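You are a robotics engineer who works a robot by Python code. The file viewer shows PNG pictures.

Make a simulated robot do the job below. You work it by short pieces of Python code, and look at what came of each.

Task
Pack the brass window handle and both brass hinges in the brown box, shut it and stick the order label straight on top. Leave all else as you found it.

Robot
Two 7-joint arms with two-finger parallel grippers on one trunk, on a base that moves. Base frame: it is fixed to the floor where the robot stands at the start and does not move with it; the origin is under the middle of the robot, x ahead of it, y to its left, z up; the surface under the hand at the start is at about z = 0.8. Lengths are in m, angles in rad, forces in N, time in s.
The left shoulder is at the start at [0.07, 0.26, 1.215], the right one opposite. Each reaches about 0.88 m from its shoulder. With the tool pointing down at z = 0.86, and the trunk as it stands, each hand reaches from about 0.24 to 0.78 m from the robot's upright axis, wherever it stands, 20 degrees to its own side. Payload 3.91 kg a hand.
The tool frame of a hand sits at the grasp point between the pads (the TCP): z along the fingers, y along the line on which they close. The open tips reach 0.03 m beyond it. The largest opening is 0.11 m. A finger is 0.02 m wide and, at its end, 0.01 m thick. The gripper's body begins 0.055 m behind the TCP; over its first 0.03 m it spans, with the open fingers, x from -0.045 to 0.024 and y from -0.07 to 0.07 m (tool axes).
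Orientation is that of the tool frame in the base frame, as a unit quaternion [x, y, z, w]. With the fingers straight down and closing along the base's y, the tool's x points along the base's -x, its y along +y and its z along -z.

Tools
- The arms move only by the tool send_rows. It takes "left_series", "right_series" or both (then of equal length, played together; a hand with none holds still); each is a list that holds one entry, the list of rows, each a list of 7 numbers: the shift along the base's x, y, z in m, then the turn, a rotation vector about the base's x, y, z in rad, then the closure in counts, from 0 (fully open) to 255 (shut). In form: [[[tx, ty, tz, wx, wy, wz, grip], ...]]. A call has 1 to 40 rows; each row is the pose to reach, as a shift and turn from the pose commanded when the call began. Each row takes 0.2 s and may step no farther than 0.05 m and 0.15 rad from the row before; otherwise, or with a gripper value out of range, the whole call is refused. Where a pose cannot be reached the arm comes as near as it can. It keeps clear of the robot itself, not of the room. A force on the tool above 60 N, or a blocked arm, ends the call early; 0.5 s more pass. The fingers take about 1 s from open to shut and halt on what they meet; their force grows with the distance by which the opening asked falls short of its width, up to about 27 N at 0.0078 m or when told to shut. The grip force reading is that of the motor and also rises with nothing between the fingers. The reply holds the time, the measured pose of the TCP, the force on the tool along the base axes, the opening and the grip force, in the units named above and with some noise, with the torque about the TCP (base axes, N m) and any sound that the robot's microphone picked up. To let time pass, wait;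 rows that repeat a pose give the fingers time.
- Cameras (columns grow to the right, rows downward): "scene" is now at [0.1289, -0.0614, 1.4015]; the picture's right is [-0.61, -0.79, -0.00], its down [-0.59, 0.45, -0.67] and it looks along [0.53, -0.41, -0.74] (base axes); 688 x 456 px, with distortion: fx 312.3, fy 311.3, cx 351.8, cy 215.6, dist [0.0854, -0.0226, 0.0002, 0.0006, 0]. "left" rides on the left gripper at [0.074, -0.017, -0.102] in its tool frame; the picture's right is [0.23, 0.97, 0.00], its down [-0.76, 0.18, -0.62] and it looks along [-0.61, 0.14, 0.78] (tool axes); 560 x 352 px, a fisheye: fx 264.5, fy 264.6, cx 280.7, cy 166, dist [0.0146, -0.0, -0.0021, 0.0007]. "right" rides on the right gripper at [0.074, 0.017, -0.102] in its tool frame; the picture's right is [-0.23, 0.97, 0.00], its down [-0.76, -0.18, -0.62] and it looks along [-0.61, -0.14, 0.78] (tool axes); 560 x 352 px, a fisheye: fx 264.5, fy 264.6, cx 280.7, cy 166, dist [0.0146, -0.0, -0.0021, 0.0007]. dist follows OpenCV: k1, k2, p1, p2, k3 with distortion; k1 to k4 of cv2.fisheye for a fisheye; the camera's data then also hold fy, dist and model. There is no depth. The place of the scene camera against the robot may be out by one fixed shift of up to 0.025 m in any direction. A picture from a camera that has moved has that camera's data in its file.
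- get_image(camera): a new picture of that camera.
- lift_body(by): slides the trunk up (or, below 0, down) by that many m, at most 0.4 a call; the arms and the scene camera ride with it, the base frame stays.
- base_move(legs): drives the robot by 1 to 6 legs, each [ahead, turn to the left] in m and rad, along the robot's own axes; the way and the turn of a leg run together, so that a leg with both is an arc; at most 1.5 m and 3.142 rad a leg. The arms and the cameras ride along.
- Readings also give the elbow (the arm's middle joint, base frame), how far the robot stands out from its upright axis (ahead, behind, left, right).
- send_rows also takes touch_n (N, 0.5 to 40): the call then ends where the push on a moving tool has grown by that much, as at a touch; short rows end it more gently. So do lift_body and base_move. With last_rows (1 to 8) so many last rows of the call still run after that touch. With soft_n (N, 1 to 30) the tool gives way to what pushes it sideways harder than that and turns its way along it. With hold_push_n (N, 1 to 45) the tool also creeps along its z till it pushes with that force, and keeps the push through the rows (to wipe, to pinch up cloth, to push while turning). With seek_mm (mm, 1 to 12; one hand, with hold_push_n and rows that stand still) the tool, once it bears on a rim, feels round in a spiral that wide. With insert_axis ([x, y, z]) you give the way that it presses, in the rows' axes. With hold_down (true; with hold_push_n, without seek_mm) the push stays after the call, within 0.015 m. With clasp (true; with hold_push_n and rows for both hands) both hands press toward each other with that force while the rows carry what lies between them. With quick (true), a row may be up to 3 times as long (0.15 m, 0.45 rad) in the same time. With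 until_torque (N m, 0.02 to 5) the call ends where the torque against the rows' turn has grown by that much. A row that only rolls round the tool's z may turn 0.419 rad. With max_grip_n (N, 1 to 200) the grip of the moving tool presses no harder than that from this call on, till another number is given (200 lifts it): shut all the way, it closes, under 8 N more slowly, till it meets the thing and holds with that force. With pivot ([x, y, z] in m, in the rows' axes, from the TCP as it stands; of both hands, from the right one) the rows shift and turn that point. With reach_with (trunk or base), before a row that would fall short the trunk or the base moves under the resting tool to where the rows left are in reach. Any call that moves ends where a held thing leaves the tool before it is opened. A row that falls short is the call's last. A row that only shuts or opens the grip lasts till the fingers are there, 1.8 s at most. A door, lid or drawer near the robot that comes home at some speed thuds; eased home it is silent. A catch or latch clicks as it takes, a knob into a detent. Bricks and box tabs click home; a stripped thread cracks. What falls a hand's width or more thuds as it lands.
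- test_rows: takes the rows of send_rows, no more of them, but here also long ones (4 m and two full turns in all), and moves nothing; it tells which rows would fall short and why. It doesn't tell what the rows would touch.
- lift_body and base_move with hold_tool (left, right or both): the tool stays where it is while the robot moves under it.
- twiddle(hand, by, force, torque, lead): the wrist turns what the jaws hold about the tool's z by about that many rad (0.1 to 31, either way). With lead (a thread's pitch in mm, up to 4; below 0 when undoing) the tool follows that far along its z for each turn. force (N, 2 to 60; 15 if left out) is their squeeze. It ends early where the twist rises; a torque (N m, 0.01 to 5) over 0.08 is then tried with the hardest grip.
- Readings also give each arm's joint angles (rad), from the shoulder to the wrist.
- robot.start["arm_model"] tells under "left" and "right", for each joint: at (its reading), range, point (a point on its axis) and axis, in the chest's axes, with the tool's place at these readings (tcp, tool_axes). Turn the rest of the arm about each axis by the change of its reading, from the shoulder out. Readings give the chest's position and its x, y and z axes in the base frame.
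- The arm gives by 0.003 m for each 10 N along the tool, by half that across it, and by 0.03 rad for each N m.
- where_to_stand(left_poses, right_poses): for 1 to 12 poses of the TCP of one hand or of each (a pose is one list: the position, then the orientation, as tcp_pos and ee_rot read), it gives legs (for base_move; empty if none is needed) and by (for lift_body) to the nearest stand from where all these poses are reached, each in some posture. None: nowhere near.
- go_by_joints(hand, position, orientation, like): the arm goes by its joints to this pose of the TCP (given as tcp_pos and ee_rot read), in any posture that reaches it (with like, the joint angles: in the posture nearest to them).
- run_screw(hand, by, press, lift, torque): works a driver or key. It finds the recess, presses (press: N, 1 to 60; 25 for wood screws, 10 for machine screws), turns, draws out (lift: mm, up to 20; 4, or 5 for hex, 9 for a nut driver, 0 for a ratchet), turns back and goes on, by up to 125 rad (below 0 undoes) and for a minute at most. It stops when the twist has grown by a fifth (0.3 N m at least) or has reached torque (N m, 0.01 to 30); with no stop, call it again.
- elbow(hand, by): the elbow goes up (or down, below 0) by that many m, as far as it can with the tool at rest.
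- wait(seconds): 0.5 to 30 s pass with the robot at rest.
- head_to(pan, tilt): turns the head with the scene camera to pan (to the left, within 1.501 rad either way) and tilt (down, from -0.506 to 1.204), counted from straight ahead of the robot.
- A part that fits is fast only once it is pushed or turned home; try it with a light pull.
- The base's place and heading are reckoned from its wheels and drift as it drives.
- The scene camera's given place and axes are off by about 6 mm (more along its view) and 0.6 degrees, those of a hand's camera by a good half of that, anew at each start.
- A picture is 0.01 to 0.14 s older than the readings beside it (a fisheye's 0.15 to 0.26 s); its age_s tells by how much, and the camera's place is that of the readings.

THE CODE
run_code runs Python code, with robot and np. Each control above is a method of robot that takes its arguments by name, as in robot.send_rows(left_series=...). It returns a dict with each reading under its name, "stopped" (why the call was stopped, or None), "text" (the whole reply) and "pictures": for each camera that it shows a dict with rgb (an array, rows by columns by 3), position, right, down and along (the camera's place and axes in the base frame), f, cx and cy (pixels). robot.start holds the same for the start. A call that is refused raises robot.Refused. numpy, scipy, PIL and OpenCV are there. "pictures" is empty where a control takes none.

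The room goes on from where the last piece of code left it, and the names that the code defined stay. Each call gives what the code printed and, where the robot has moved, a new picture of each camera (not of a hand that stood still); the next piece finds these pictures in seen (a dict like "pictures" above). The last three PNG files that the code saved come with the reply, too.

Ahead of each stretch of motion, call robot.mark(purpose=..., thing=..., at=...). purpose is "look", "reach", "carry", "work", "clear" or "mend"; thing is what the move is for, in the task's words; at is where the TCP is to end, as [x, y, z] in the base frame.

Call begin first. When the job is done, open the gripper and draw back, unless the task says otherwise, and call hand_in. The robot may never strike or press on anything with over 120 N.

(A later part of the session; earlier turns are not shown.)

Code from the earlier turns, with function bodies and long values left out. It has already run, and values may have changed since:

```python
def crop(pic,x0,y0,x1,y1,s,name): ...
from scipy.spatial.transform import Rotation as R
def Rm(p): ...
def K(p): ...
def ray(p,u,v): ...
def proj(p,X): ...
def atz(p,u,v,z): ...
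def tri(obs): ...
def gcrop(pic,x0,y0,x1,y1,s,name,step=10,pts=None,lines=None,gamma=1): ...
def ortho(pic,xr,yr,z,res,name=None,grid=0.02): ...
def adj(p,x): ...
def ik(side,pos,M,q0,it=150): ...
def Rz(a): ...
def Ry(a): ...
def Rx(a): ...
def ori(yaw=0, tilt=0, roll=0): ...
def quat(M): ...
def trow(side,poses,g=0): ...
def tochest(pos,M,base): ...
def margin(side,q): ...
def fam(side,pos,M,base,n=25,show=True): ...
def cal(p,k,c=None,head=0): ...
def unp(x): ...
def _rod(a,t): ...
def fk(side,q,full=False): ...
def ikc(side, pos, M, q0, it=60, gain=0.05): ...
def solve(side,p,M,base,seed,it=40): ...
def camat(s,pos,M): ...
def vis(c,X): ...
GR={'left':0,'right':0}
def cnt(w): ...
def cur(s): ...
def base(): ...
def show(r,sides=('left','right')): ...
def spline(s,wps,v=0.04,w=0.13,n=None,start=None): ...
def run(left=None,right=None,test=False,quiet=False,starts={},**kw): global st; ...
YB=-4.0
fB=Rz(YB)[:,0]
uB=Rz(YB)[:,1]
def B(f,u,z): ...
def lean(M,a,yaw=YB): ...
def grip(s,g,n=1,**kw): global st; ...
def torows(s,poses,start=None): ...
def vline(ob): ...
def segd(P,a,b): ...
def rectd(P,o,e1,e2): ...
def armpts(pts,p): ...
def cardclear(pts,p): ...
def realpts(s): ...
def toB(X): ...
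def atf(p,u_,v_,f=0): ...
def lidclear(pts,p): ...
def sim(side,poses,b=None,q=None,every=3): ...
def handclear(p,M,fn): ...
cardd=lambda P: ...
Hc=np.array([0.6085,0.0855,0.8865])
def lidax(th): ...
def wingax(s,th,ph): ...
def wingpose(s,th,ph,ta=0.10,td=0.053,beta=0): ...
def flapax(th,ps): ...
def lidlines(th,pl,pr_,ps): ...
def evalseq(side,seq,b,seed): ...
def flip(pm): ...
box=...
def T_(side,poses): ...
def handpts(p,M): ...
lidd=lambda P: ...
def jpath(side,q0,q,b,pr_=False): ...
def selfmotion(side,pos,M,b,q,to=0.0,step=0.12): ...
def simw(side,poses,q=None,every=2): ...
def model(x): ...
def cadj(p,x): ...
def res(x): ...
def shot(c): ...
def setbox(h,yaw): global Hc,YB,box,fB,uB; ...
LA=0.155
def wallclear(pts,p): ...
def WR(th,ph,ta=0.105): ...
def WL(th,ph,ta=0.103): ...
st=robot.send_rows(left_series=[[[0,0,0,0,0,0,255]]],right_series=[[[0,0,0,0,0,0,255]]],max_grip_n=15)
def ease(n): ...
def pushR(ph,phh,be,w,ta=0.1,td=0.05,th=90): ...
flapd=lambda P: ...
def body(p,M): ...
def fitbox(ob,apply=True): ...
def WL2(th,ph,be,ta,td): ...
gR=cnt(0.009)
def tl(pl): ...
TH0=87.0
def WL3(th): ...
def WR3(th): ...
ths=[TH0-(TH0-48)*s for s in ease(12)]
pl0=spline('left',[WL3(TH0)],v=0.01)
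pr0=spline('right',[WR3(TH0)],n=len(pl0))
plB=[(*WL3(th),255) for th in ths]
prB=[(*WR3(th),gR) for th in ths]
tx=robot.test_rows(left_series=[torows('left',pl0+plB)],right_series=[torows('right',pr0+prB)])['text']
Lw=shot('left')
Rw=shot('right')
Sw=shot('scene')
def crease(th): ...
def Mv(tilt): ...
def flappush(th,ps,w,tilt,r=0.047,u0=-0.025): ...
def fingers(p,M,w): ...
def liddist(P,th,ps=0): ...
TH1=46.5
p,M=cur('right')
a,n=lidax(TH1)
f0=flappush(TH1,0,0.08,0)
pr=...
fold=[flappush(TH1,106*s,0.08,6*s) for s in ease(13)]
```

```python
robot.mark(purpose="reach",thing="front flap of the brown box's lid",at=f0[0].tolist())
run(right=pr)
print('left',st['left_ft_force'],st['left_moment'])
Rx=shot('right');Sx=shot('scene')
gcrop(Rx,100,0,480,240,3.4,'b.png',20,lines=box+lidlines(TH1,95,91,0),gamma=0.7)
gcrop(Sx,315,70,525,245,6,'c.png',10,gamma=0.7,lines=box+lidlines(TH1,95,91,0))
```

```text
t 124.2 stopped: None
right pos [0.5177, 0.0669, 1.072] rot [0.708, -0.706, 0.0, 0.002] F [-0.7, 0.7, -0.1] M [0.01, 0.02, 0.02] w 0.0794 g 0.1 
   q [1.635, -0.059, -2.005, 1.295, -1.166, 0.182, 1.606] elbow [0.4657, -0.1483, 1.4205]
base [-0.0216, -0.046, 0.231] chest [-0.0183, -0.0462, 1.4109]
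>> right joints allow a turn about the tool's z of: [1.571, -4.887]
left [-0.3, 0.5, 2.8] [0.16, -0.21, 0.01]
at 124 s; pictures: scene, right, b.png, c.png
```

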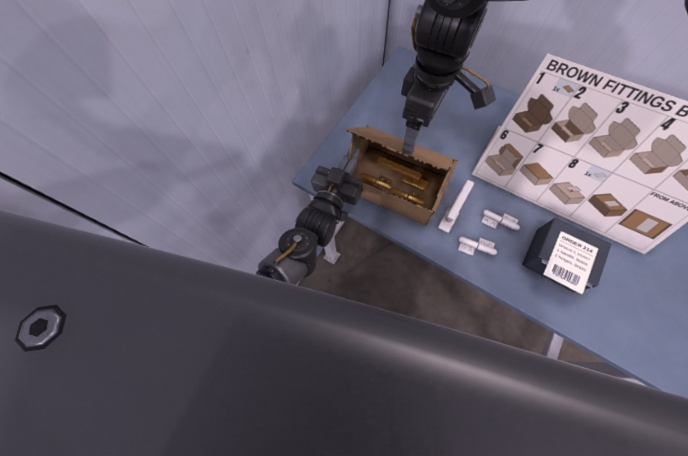

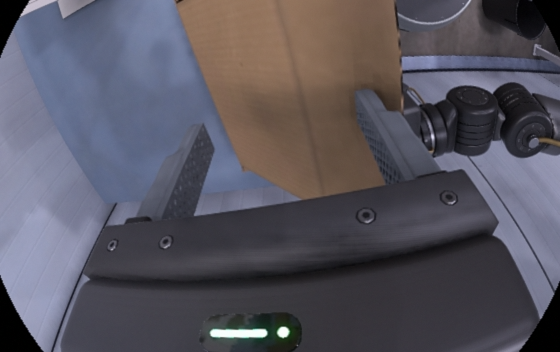

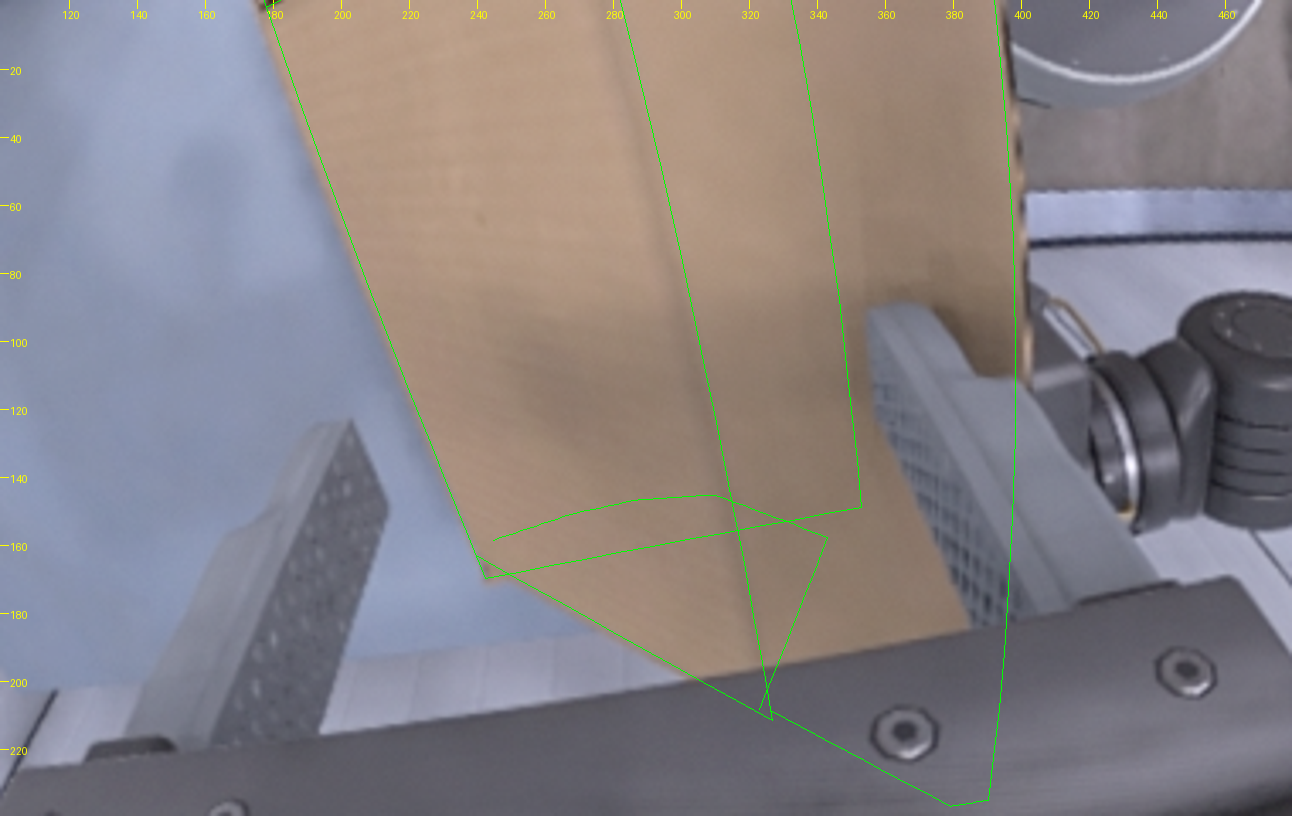

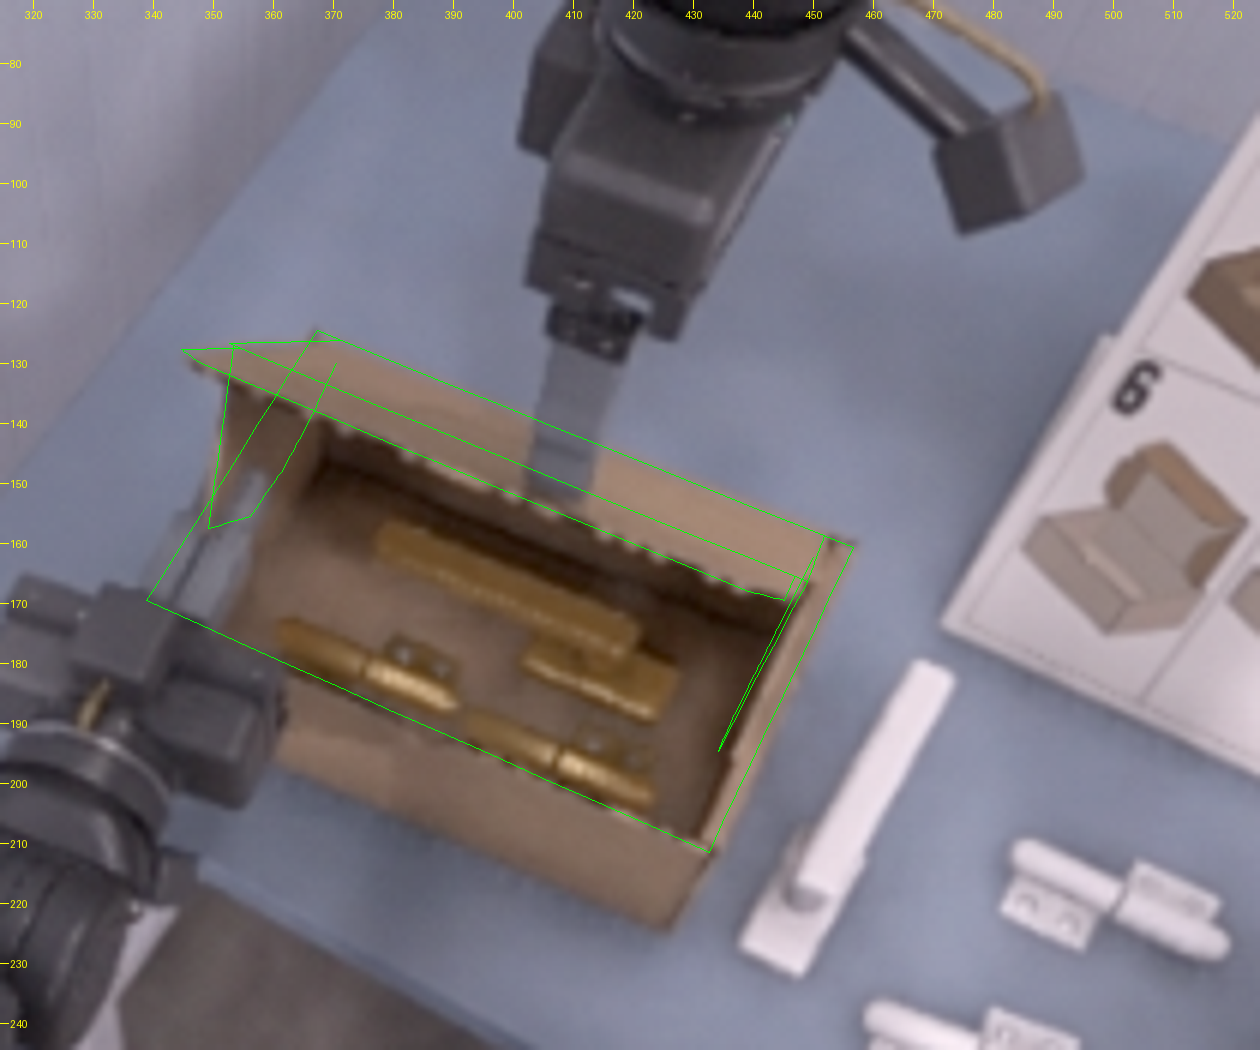

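```python
TH1=47.0
fold=[flappush(TH1,106*s,0.08-0.017*max(0,(s-0.8)/0.2),6*s) for s in ease(15)]
fold=[flappush(TH1,-4,0.08,0)]+fold+[fold[-1]]*2
robot.mark(purpose="work",thing="front flap of the brown box's lid",at=fold[-1][0].tolist())
run(right=fold)
print('left',st['left_ft_force'],st['left_moment'],st['left_width'])
Ry_=shot('right');Sy=shot('scene');Ly=shot('left')
gcrop(Ry_,100,0,480,240,3.4,'a.png',20,lines=box+lidlines(TH1,95,91,106),gamma=0.7)
gcrop(Sy,315,70,525,245,6,'b.png',10,gamma=0.7,lines=box+lidlines(TH1,95,91,106))
gcrop(Ly,0,0,460,240,2.9,'c.png',20,lines=box+lidlines(TH1,95,91,106),gamma=0.55)
```

```text
t 127.9 stopped: None
right pos [0.5025, 0.0671, 0.9915] rot [0.712, -0.7, 0.033, -0.035] F [-3.1, -0.2, 2.7] M [0.02, 0.21, 0.01] w 0.0633 g 2.2 
   q [1.489, -0.086, -2.072, 1.292, -1.077, -0.044, 1.625] elbow [0.4599, -0.1383, 1.3672]
base [-0.0216, -0.046, 0.231] chest [-0.0182, -0.0459, 1.4109]
>> left_mean force: [2.14, 0.59, 0.25]
>> right_mean force: [-3.08, -0.16, 2.63]
>> right joints allow a turn about the tool's z of: [1.571, -4.887]
left [2.5, 0.2, -0.3] [0.15, 0.12, 0.03] 0.0024
at 128 s; pictures: scene, right, left, a.png, b.png, c.png
```

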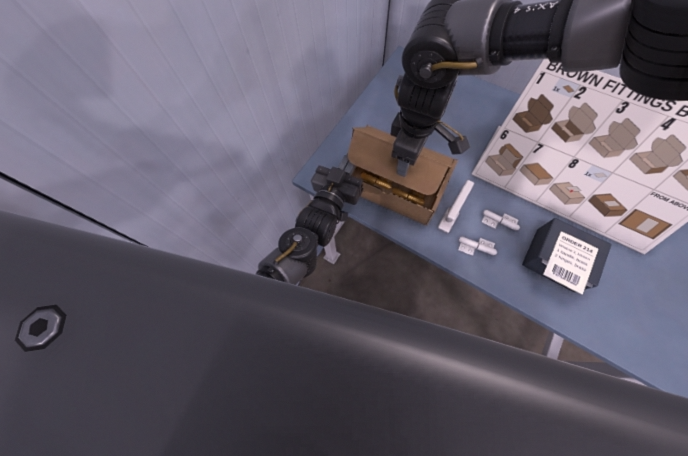

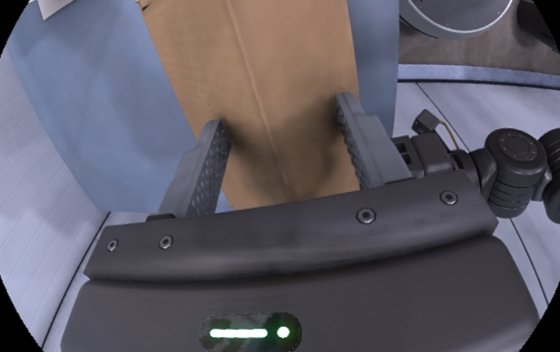

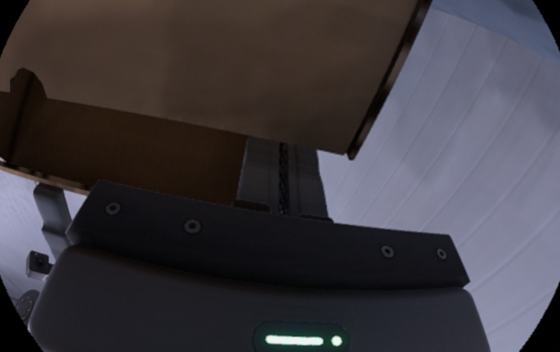

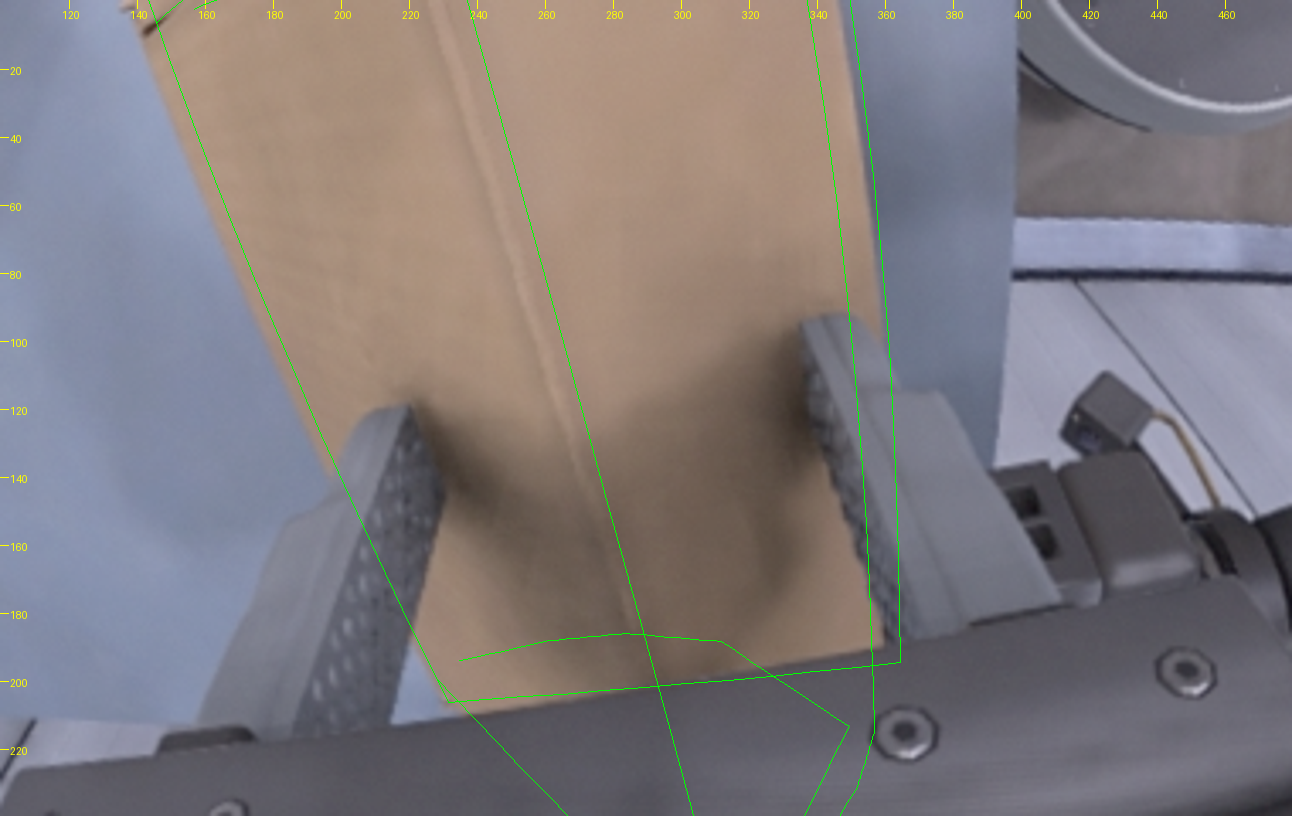

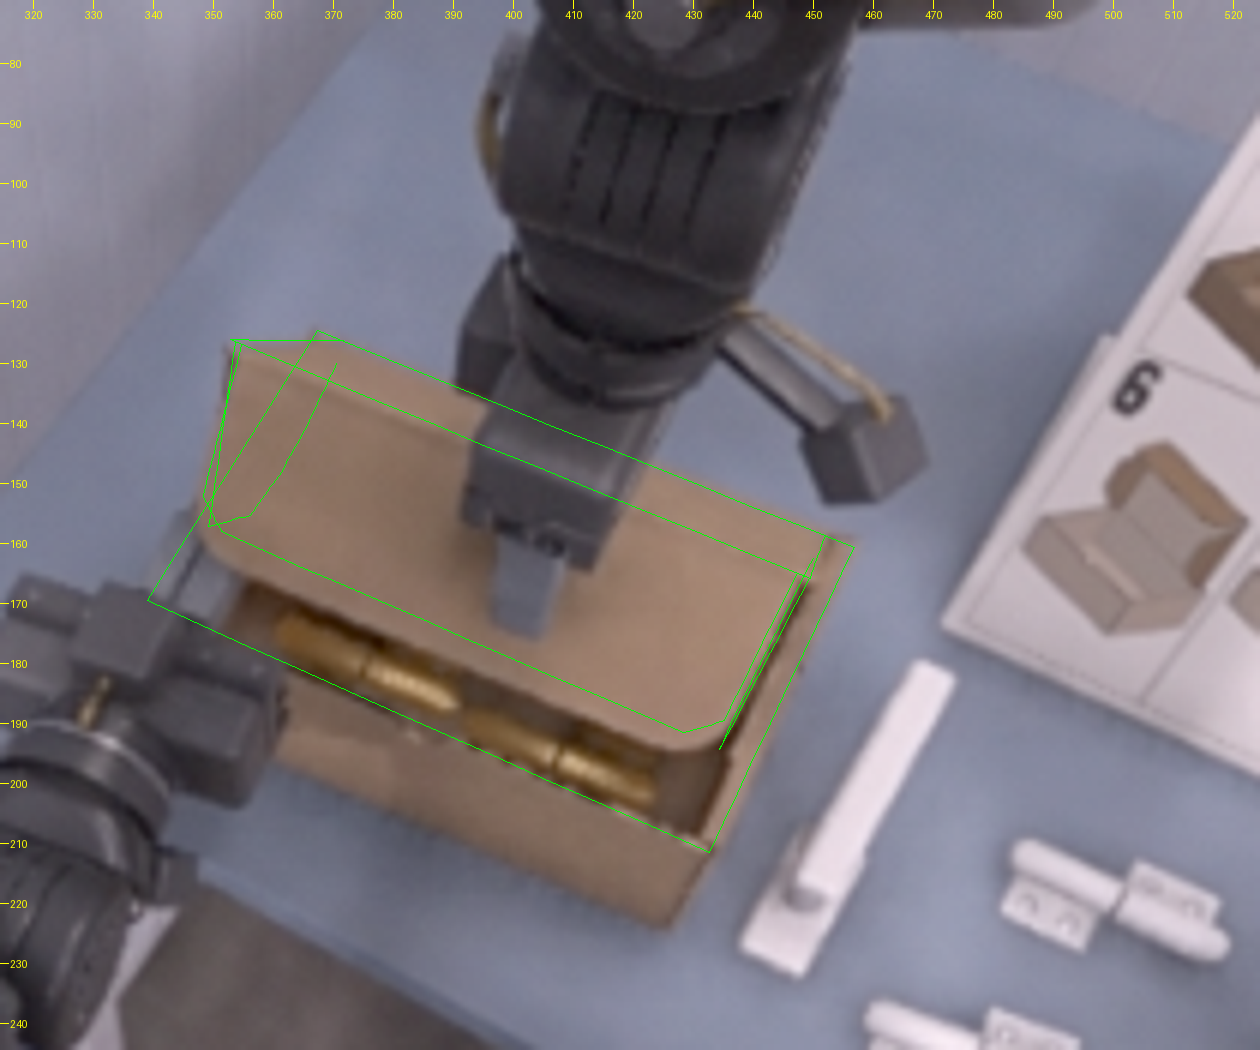

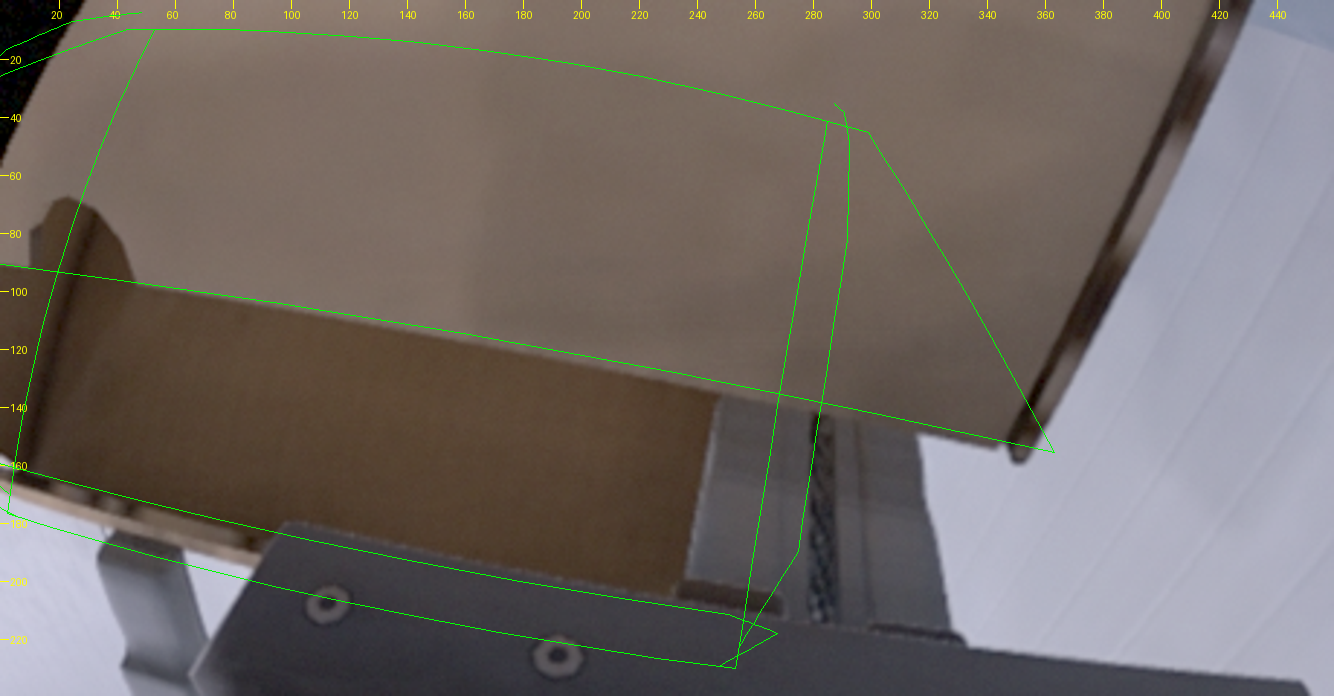

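```python
setbox(Hc+0.002*fB,YB)
p,M=cur('right')
robot.mark(purpose="work",thing="front flap of the brown box's lid",at=(p+0.001*fB).tolist())
run(right=[(p+0.001*fB,M,cnt(0.057))]*3)
print('left',st['left_ft_force'],st['left_moment'])
p,M=cur('left')
pl=[(p+0.002*uB,M,cnt(0.014))]*2; GR['left']=cnt(0.014)
pl+=spline('left',[(p+0.003*uB-0.04*fB+[0,0,0.002],M),(p+0.02*uB-0.1*fB+[0,0,0.02],lean(M,-8,YB))],v=0.025,start=(p+0.002*uB,M))
tx=robot.test_rows(left_series=[torows('left',pl)])['text']; print(tx)
if 'every row' in tx:
    robot.mark(purpose="clear",thing="left side flap of the brown box's lid",at=pl[-1][0].tolist())
    run(left=pl); print('right',st['right_ft_force'],st['right_width'],st['right_grasp_force'])
    Rz_=shot('right');Sz=shot('scene');Lz=shot('left')
    gcrop(Rz_,100,0,480,240,3.4,'a.png',20,lines=box+lidlines(47.5,91,91,106),gamma=0.7)
    gcrop(Sz,315,70,525,245,6,'b.png',10,gamma=0.7,lines=box+lidlines(47.5,91,91,106))
    gcrop(Lz,0,0,460,240,2.9,'c.png',20,lines=box+lidlines(47.5,91,91,106),gamma=0.55)
```

```text
t 128.7 stopped: None
right pos [0.5046, 0.0669, 0.9909] rot [0.71, -0.702, 0.037, -0.037] F [-2.6, 0.4, 4.3] M [-0.01, 0.09, 0.05] w 0.0576 g 2.1 
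   q [1.489, -0.087, -2.07, 1.295, -1.079, -0.054, 1.634] elbow [0.4594, -0.1387, 1.364]
base [-0.0216, -0.046, 0.231] chest [-0.0181, -0.046, 1.4109]
>> left_mean force: [2.25, 0.36, 0.05]
>> right_mean force: [-2.14, -0.37, 3.04]
>> right joints allow a turn about the tool's z of: [1.571, -4.887]
left [2.8, 0.7, -0.2] [0.1, 0.05, 0.06]
every row is in reach
t 130.8 stopped: None
left pos [0.3769, 0.2151, 0.9319] rot [-0.053, 0.753, 0.01, 0.656] F [0.0, 0.3, -0.2] M [0.04, 0.0, 0.01] w 0.0141 g 0.1 
   q [-0.346, 0.049, -0.29, 1.731, 0.15, 0.049, 0.031] elbow [-0.1103, 0.21, 1.0465]
base [-0.0216, -0.046, 0.231] chest [-0.0187, -0.0459, 1.4109]
>> left joints allow a turn about the tool's z of: [3.316, -1.745]
right [-1.6, 0.7, 4.5] 0.0579 2.6
at 131 s; pictures: scene, right, left, a.png, b.png, c.png
```

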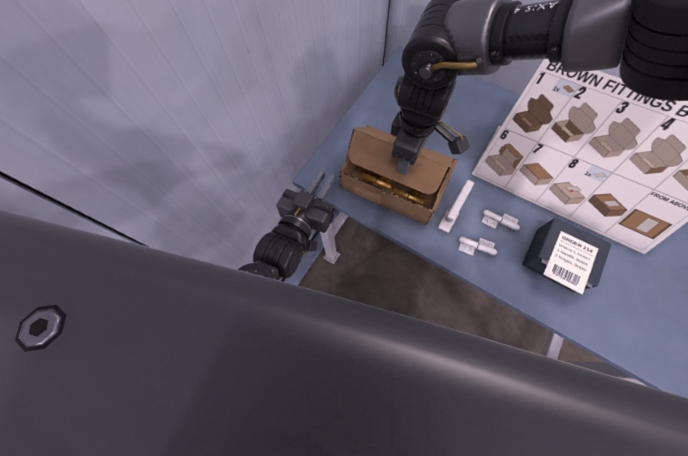

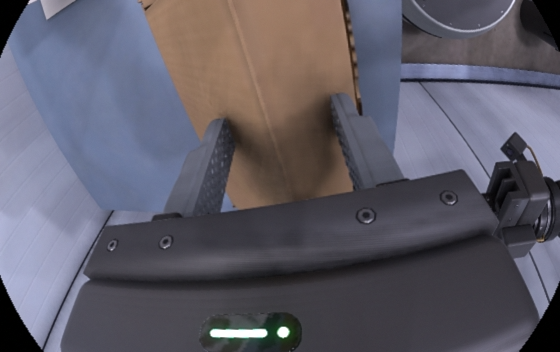

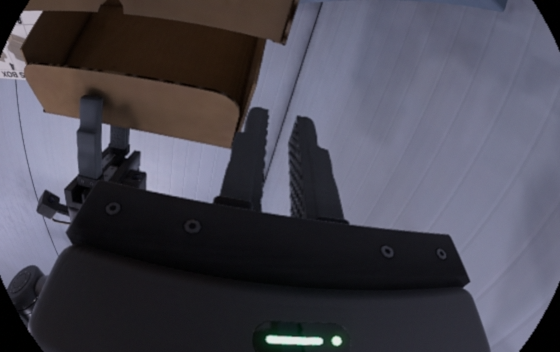

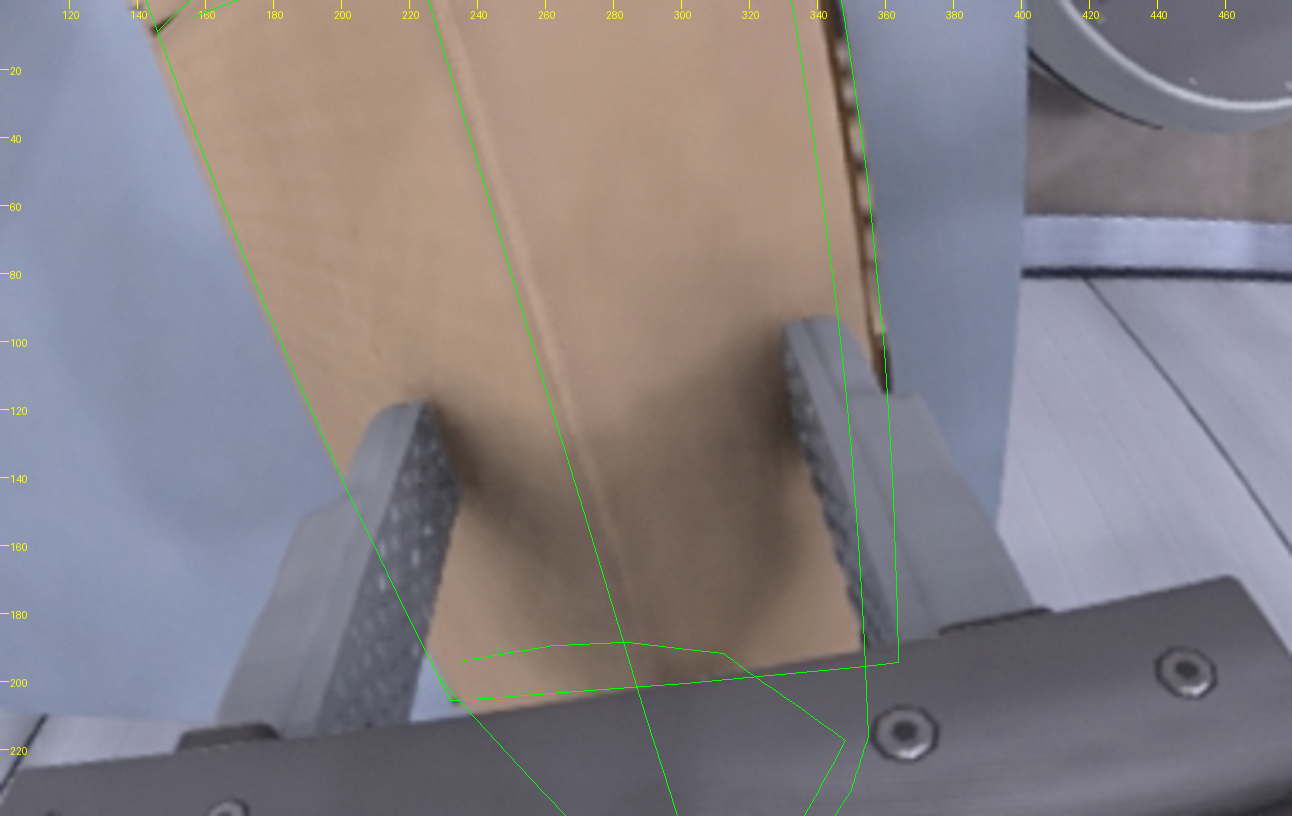

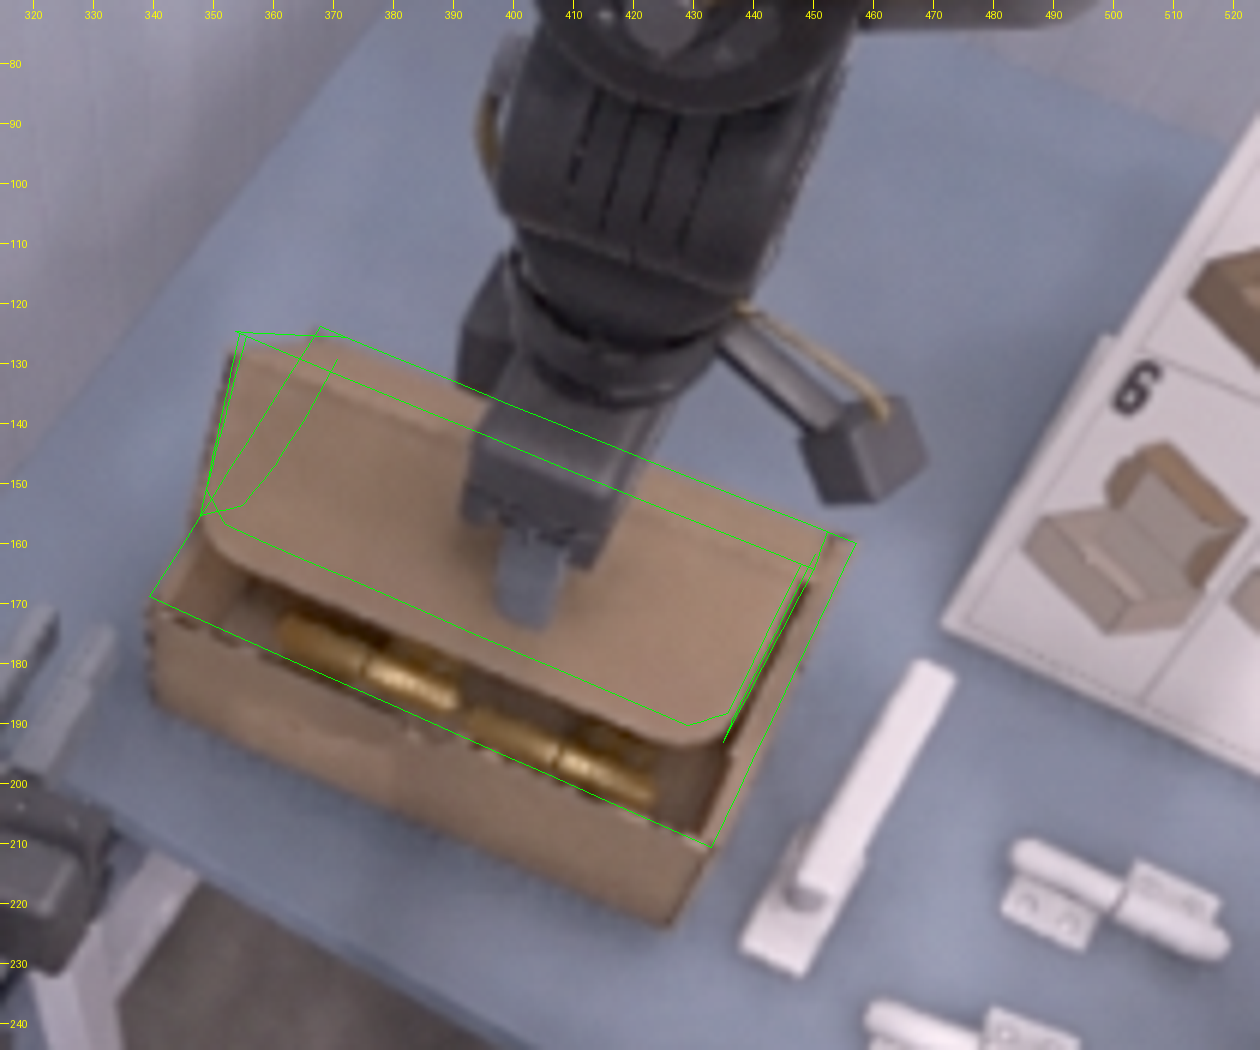

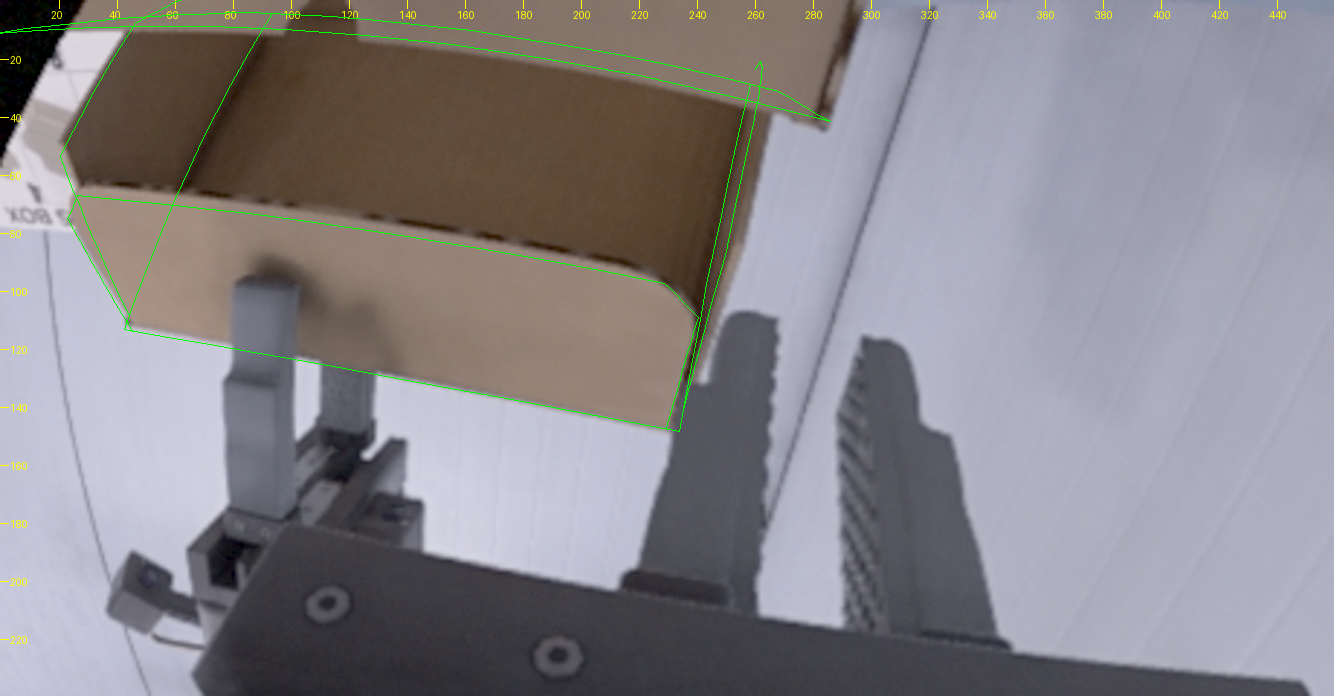

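```python
def tri2(ob):
    A=[];b=[]
    for p,u_,v_ in ob:
        d=ray(p,u_,v_); d2=np.array([d@fB,d[2]]); o=toB(p['position'])[[0,2]]; n=np.array([-d2[1],d2[0]])/np.linalg.norm(d2); A.append(n); b.append(n@o)
    x=np.linalg.lstsq(np.array(A),np.array(b),rcond=None)[0]; return x,(np.array(A)@x-b).round(4)
gcrop(Rz_,310,0,380,120,9,'a.png',10,gamma=0.8)
print('tip',tri2([(Rz_,346.5,45),(Lz,160,79.5),(Sz,400,181)]))
print('wall',tri2([(Rz_,351,45),(Lz,160,16.5),(Sz,400,197)]))
print('crease',tri2([(Rz_,243,45),(Lz,160,134),(Sz,375,136)]))
p,M=cur('right'); w=st['right_width']; print([toB(p+M@[0,s*w/2,0.03])[[0,2]] for s in (1,-1)])
```

```text
tip (array([-0.1473,  0.0471]), array([ 0.,  0., -0.]))
wall (array([-0.1568, -0.0005]), array([-0.0018, -0.0011,  0.002 ]))
crease (array([-0.1069,  0.1122]), array([-0.0014, -0.0005,  0.0014]))
[array([-0.1302,  0.0752]), array([-0.0726,  0.0811])]
at 131 s; pictures: a.png
```

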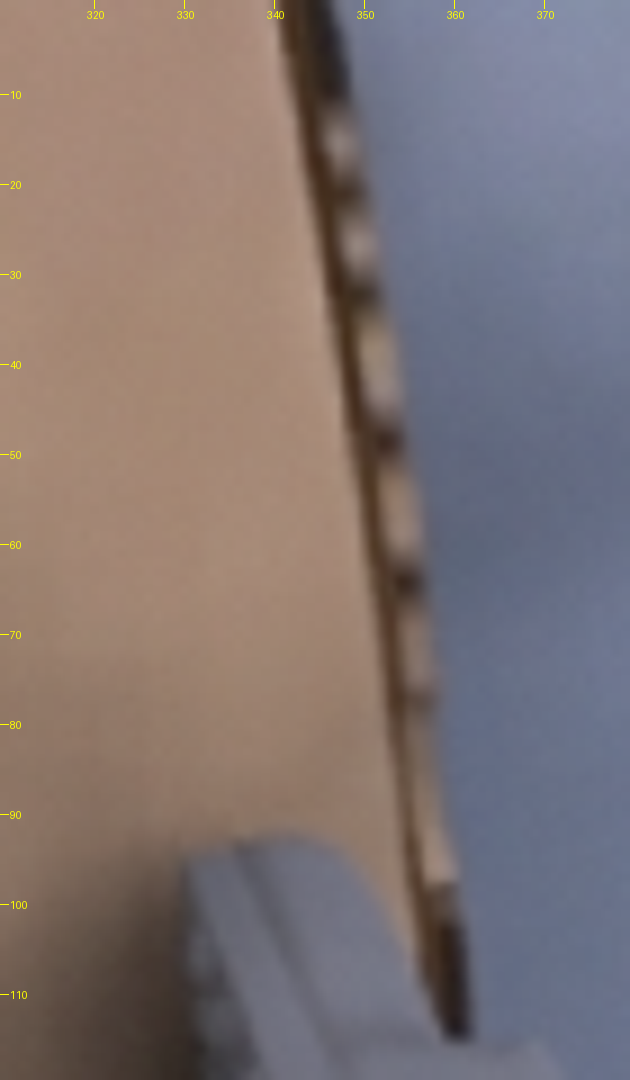

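```python
pV,MV=cur('right')
def vrot(dth,sq):
    Rr=R.from_rotvec(-uB*np.radians(dth)).as_matrix(); p=pV+MV@[0,-np.sign(MV[:,1]@(-fB))*sq/2,0]
    return Hc+Rr@(p-Hc),Rr@MV
g=cnt(0.0575-0.0055)
pr=[(*vrot(13.5*s,0.0055*min(1,s*2)),g) for s in ease(6)]
pr2=[(*vrot(d,0.0055),g) for d in (16,19,22,24,25.5)]
print(toB(pr[-1][0]),toB(pr2[-1][0]))
tx=robot.test_rows(right_series=[torows('right',pr+pr2)])['text']; print(tx)
if 'every row' in tx:
    robot.mark(purpose="work",thing="lid of the brown box",at=pr2[-1][0].tolist())
    run(right=pr)
    R2=shot('right');S2=shot('scene');L2=shot('left')
    gcrop(R2,100,0,480,240,3.4,'a.png',20,lines=box,gamma=0.7)
    gcrop(S2,315,100,525,245,6,'b.png',10,gamma=0.7,lines=box)
    gcrop(L2,0,0,320,180,4,'c.png',20,lines=box,gamma=0.55)
```

```text
[-0.1242 -0.0249  0.0815] [-0.1385 -0.0249  0.0539]
every row is in reach
t 132.0 stopped: stopped in row 4 (right hand): the held thing left the tool; the commanded pose is now the measured one
right pos [0.498, 0.0662, 0.9834] rot [0.707, -0.7, 0.068, -0.069] F [-1.4, 0.2, 2.2] M [0.0, 0.04, 0.03] w 0.0525 g 2.0 
   q [1.477, -0.096, -2.086, 1.356, -1.08, -0.183, 1.7] elbow [0.4544, -0.1361, 1.36]
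base [-0.0216, -0.046, 0.231] chest [-0.0181, -0.0462, 1.4109]
>> right joints allow a turn about the tool's z of: [1.571, -4.887]
>> stopped in row 4 (right hand): the held thing left the tool; the commanded pose is now the measured one
at 132 s; pictures: scene, right, a.png, b.png, c.png
```

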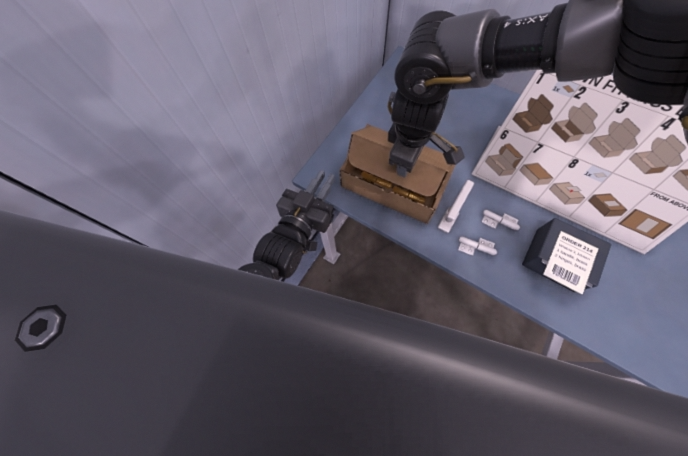

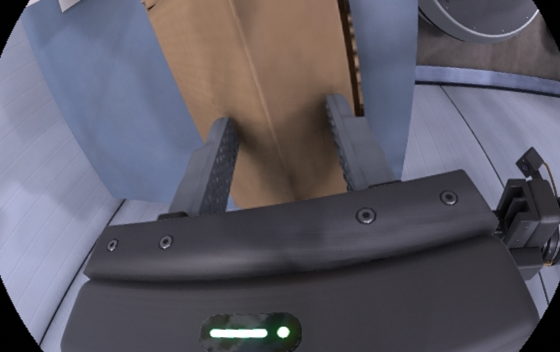

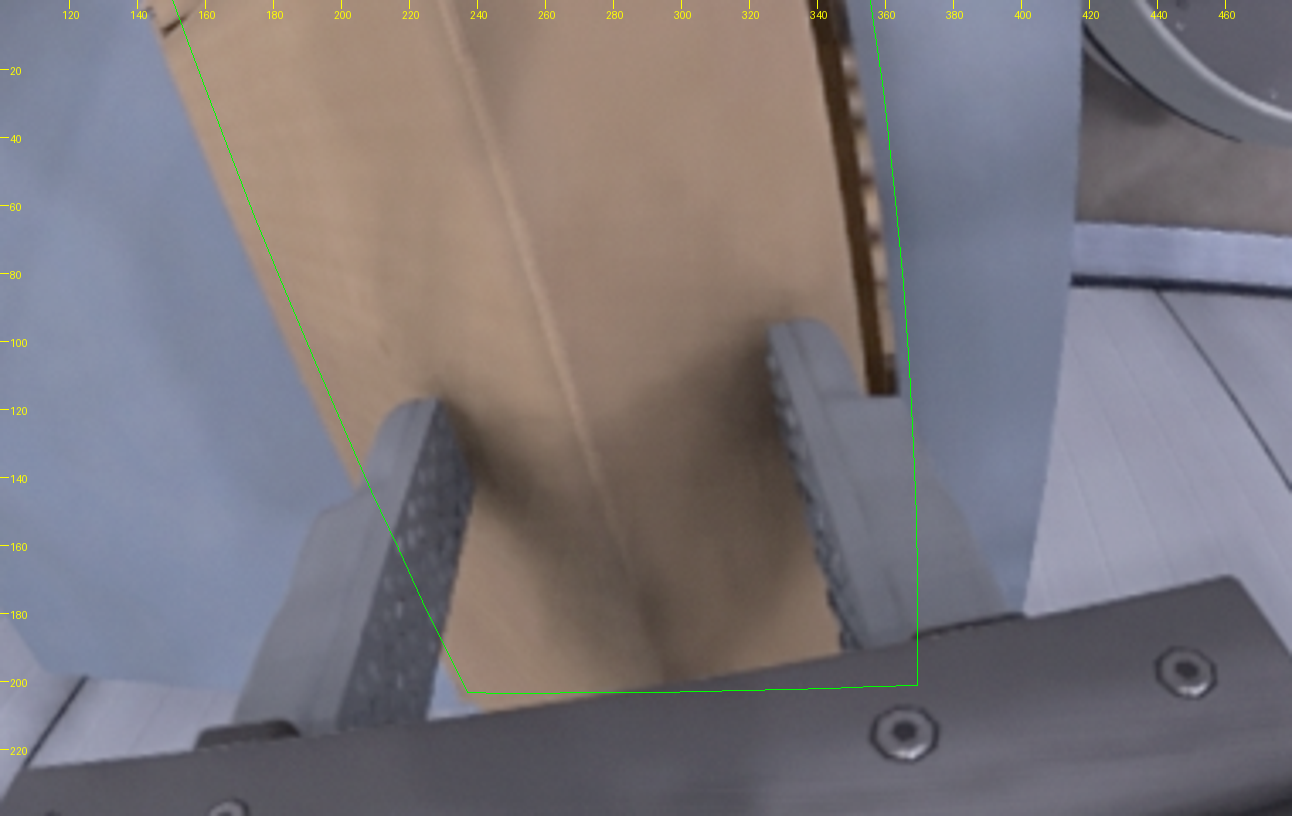

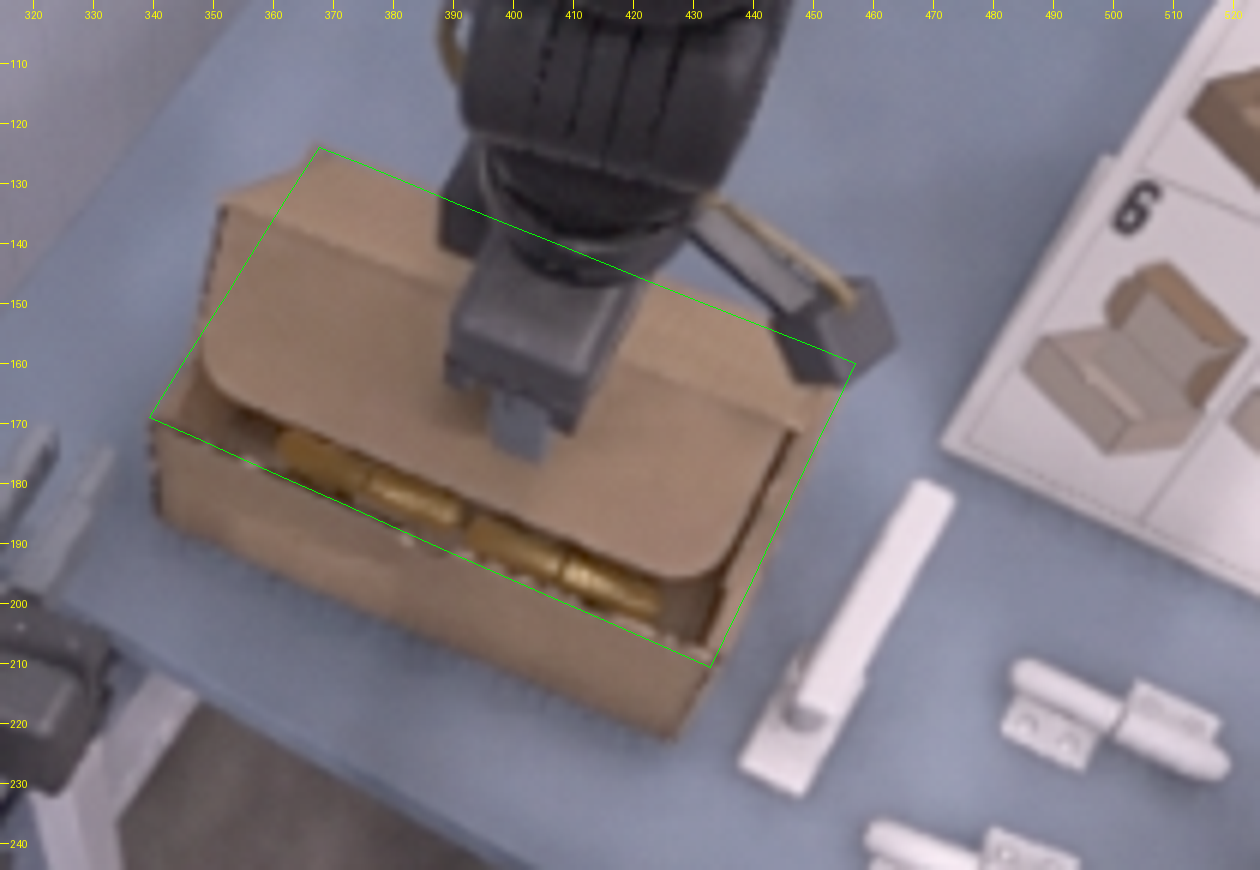

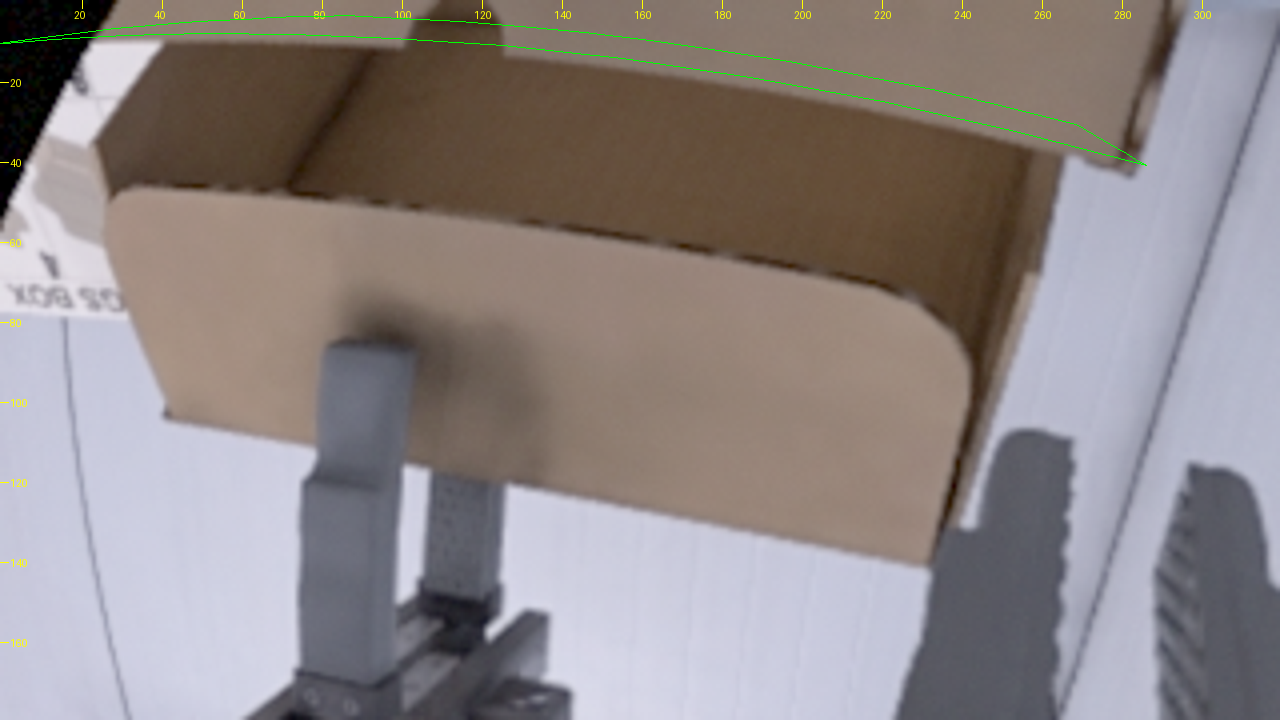

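```python
import inspect
print(Hc, YB, cur('right'), cur('left'))
R3=shot('right'); S3=shot('scene'); L3=shot('left')
from PIL import Image
Image.fromarray(R3['rgb']).resize((1120,704),Image.LANCZOS).save('r3.png')
Image.fromarray(S3['rgb']).resize((1376,912),Image.LANCZOS).save('s3.png')
Image.fromarray(L3['rgb']).resize((1120,704),Image.LANCZOS).save('l3.png')
```

```text
[0.6091 0.0928 0.883 ] 0.5812744386051188 (array([0.498 , 0.0662, 0.9834]), array([[ 0.01  , -0.9812,  0.1929],
       [-0.9999, -0.0097,  0.0024],
       [-0.0004, -0.1929, -0.9812]])) (array([0.3774, 0.215 , 0.9323]), array([[-0.1339, -0.0929,  0.9866],
       [-0.0667,  0.9942,  0.0846],
       [-0.9887, -0.0545, -0.1393]]))
at 132 s; pictures: r3.png, s3.png, l3.png
```

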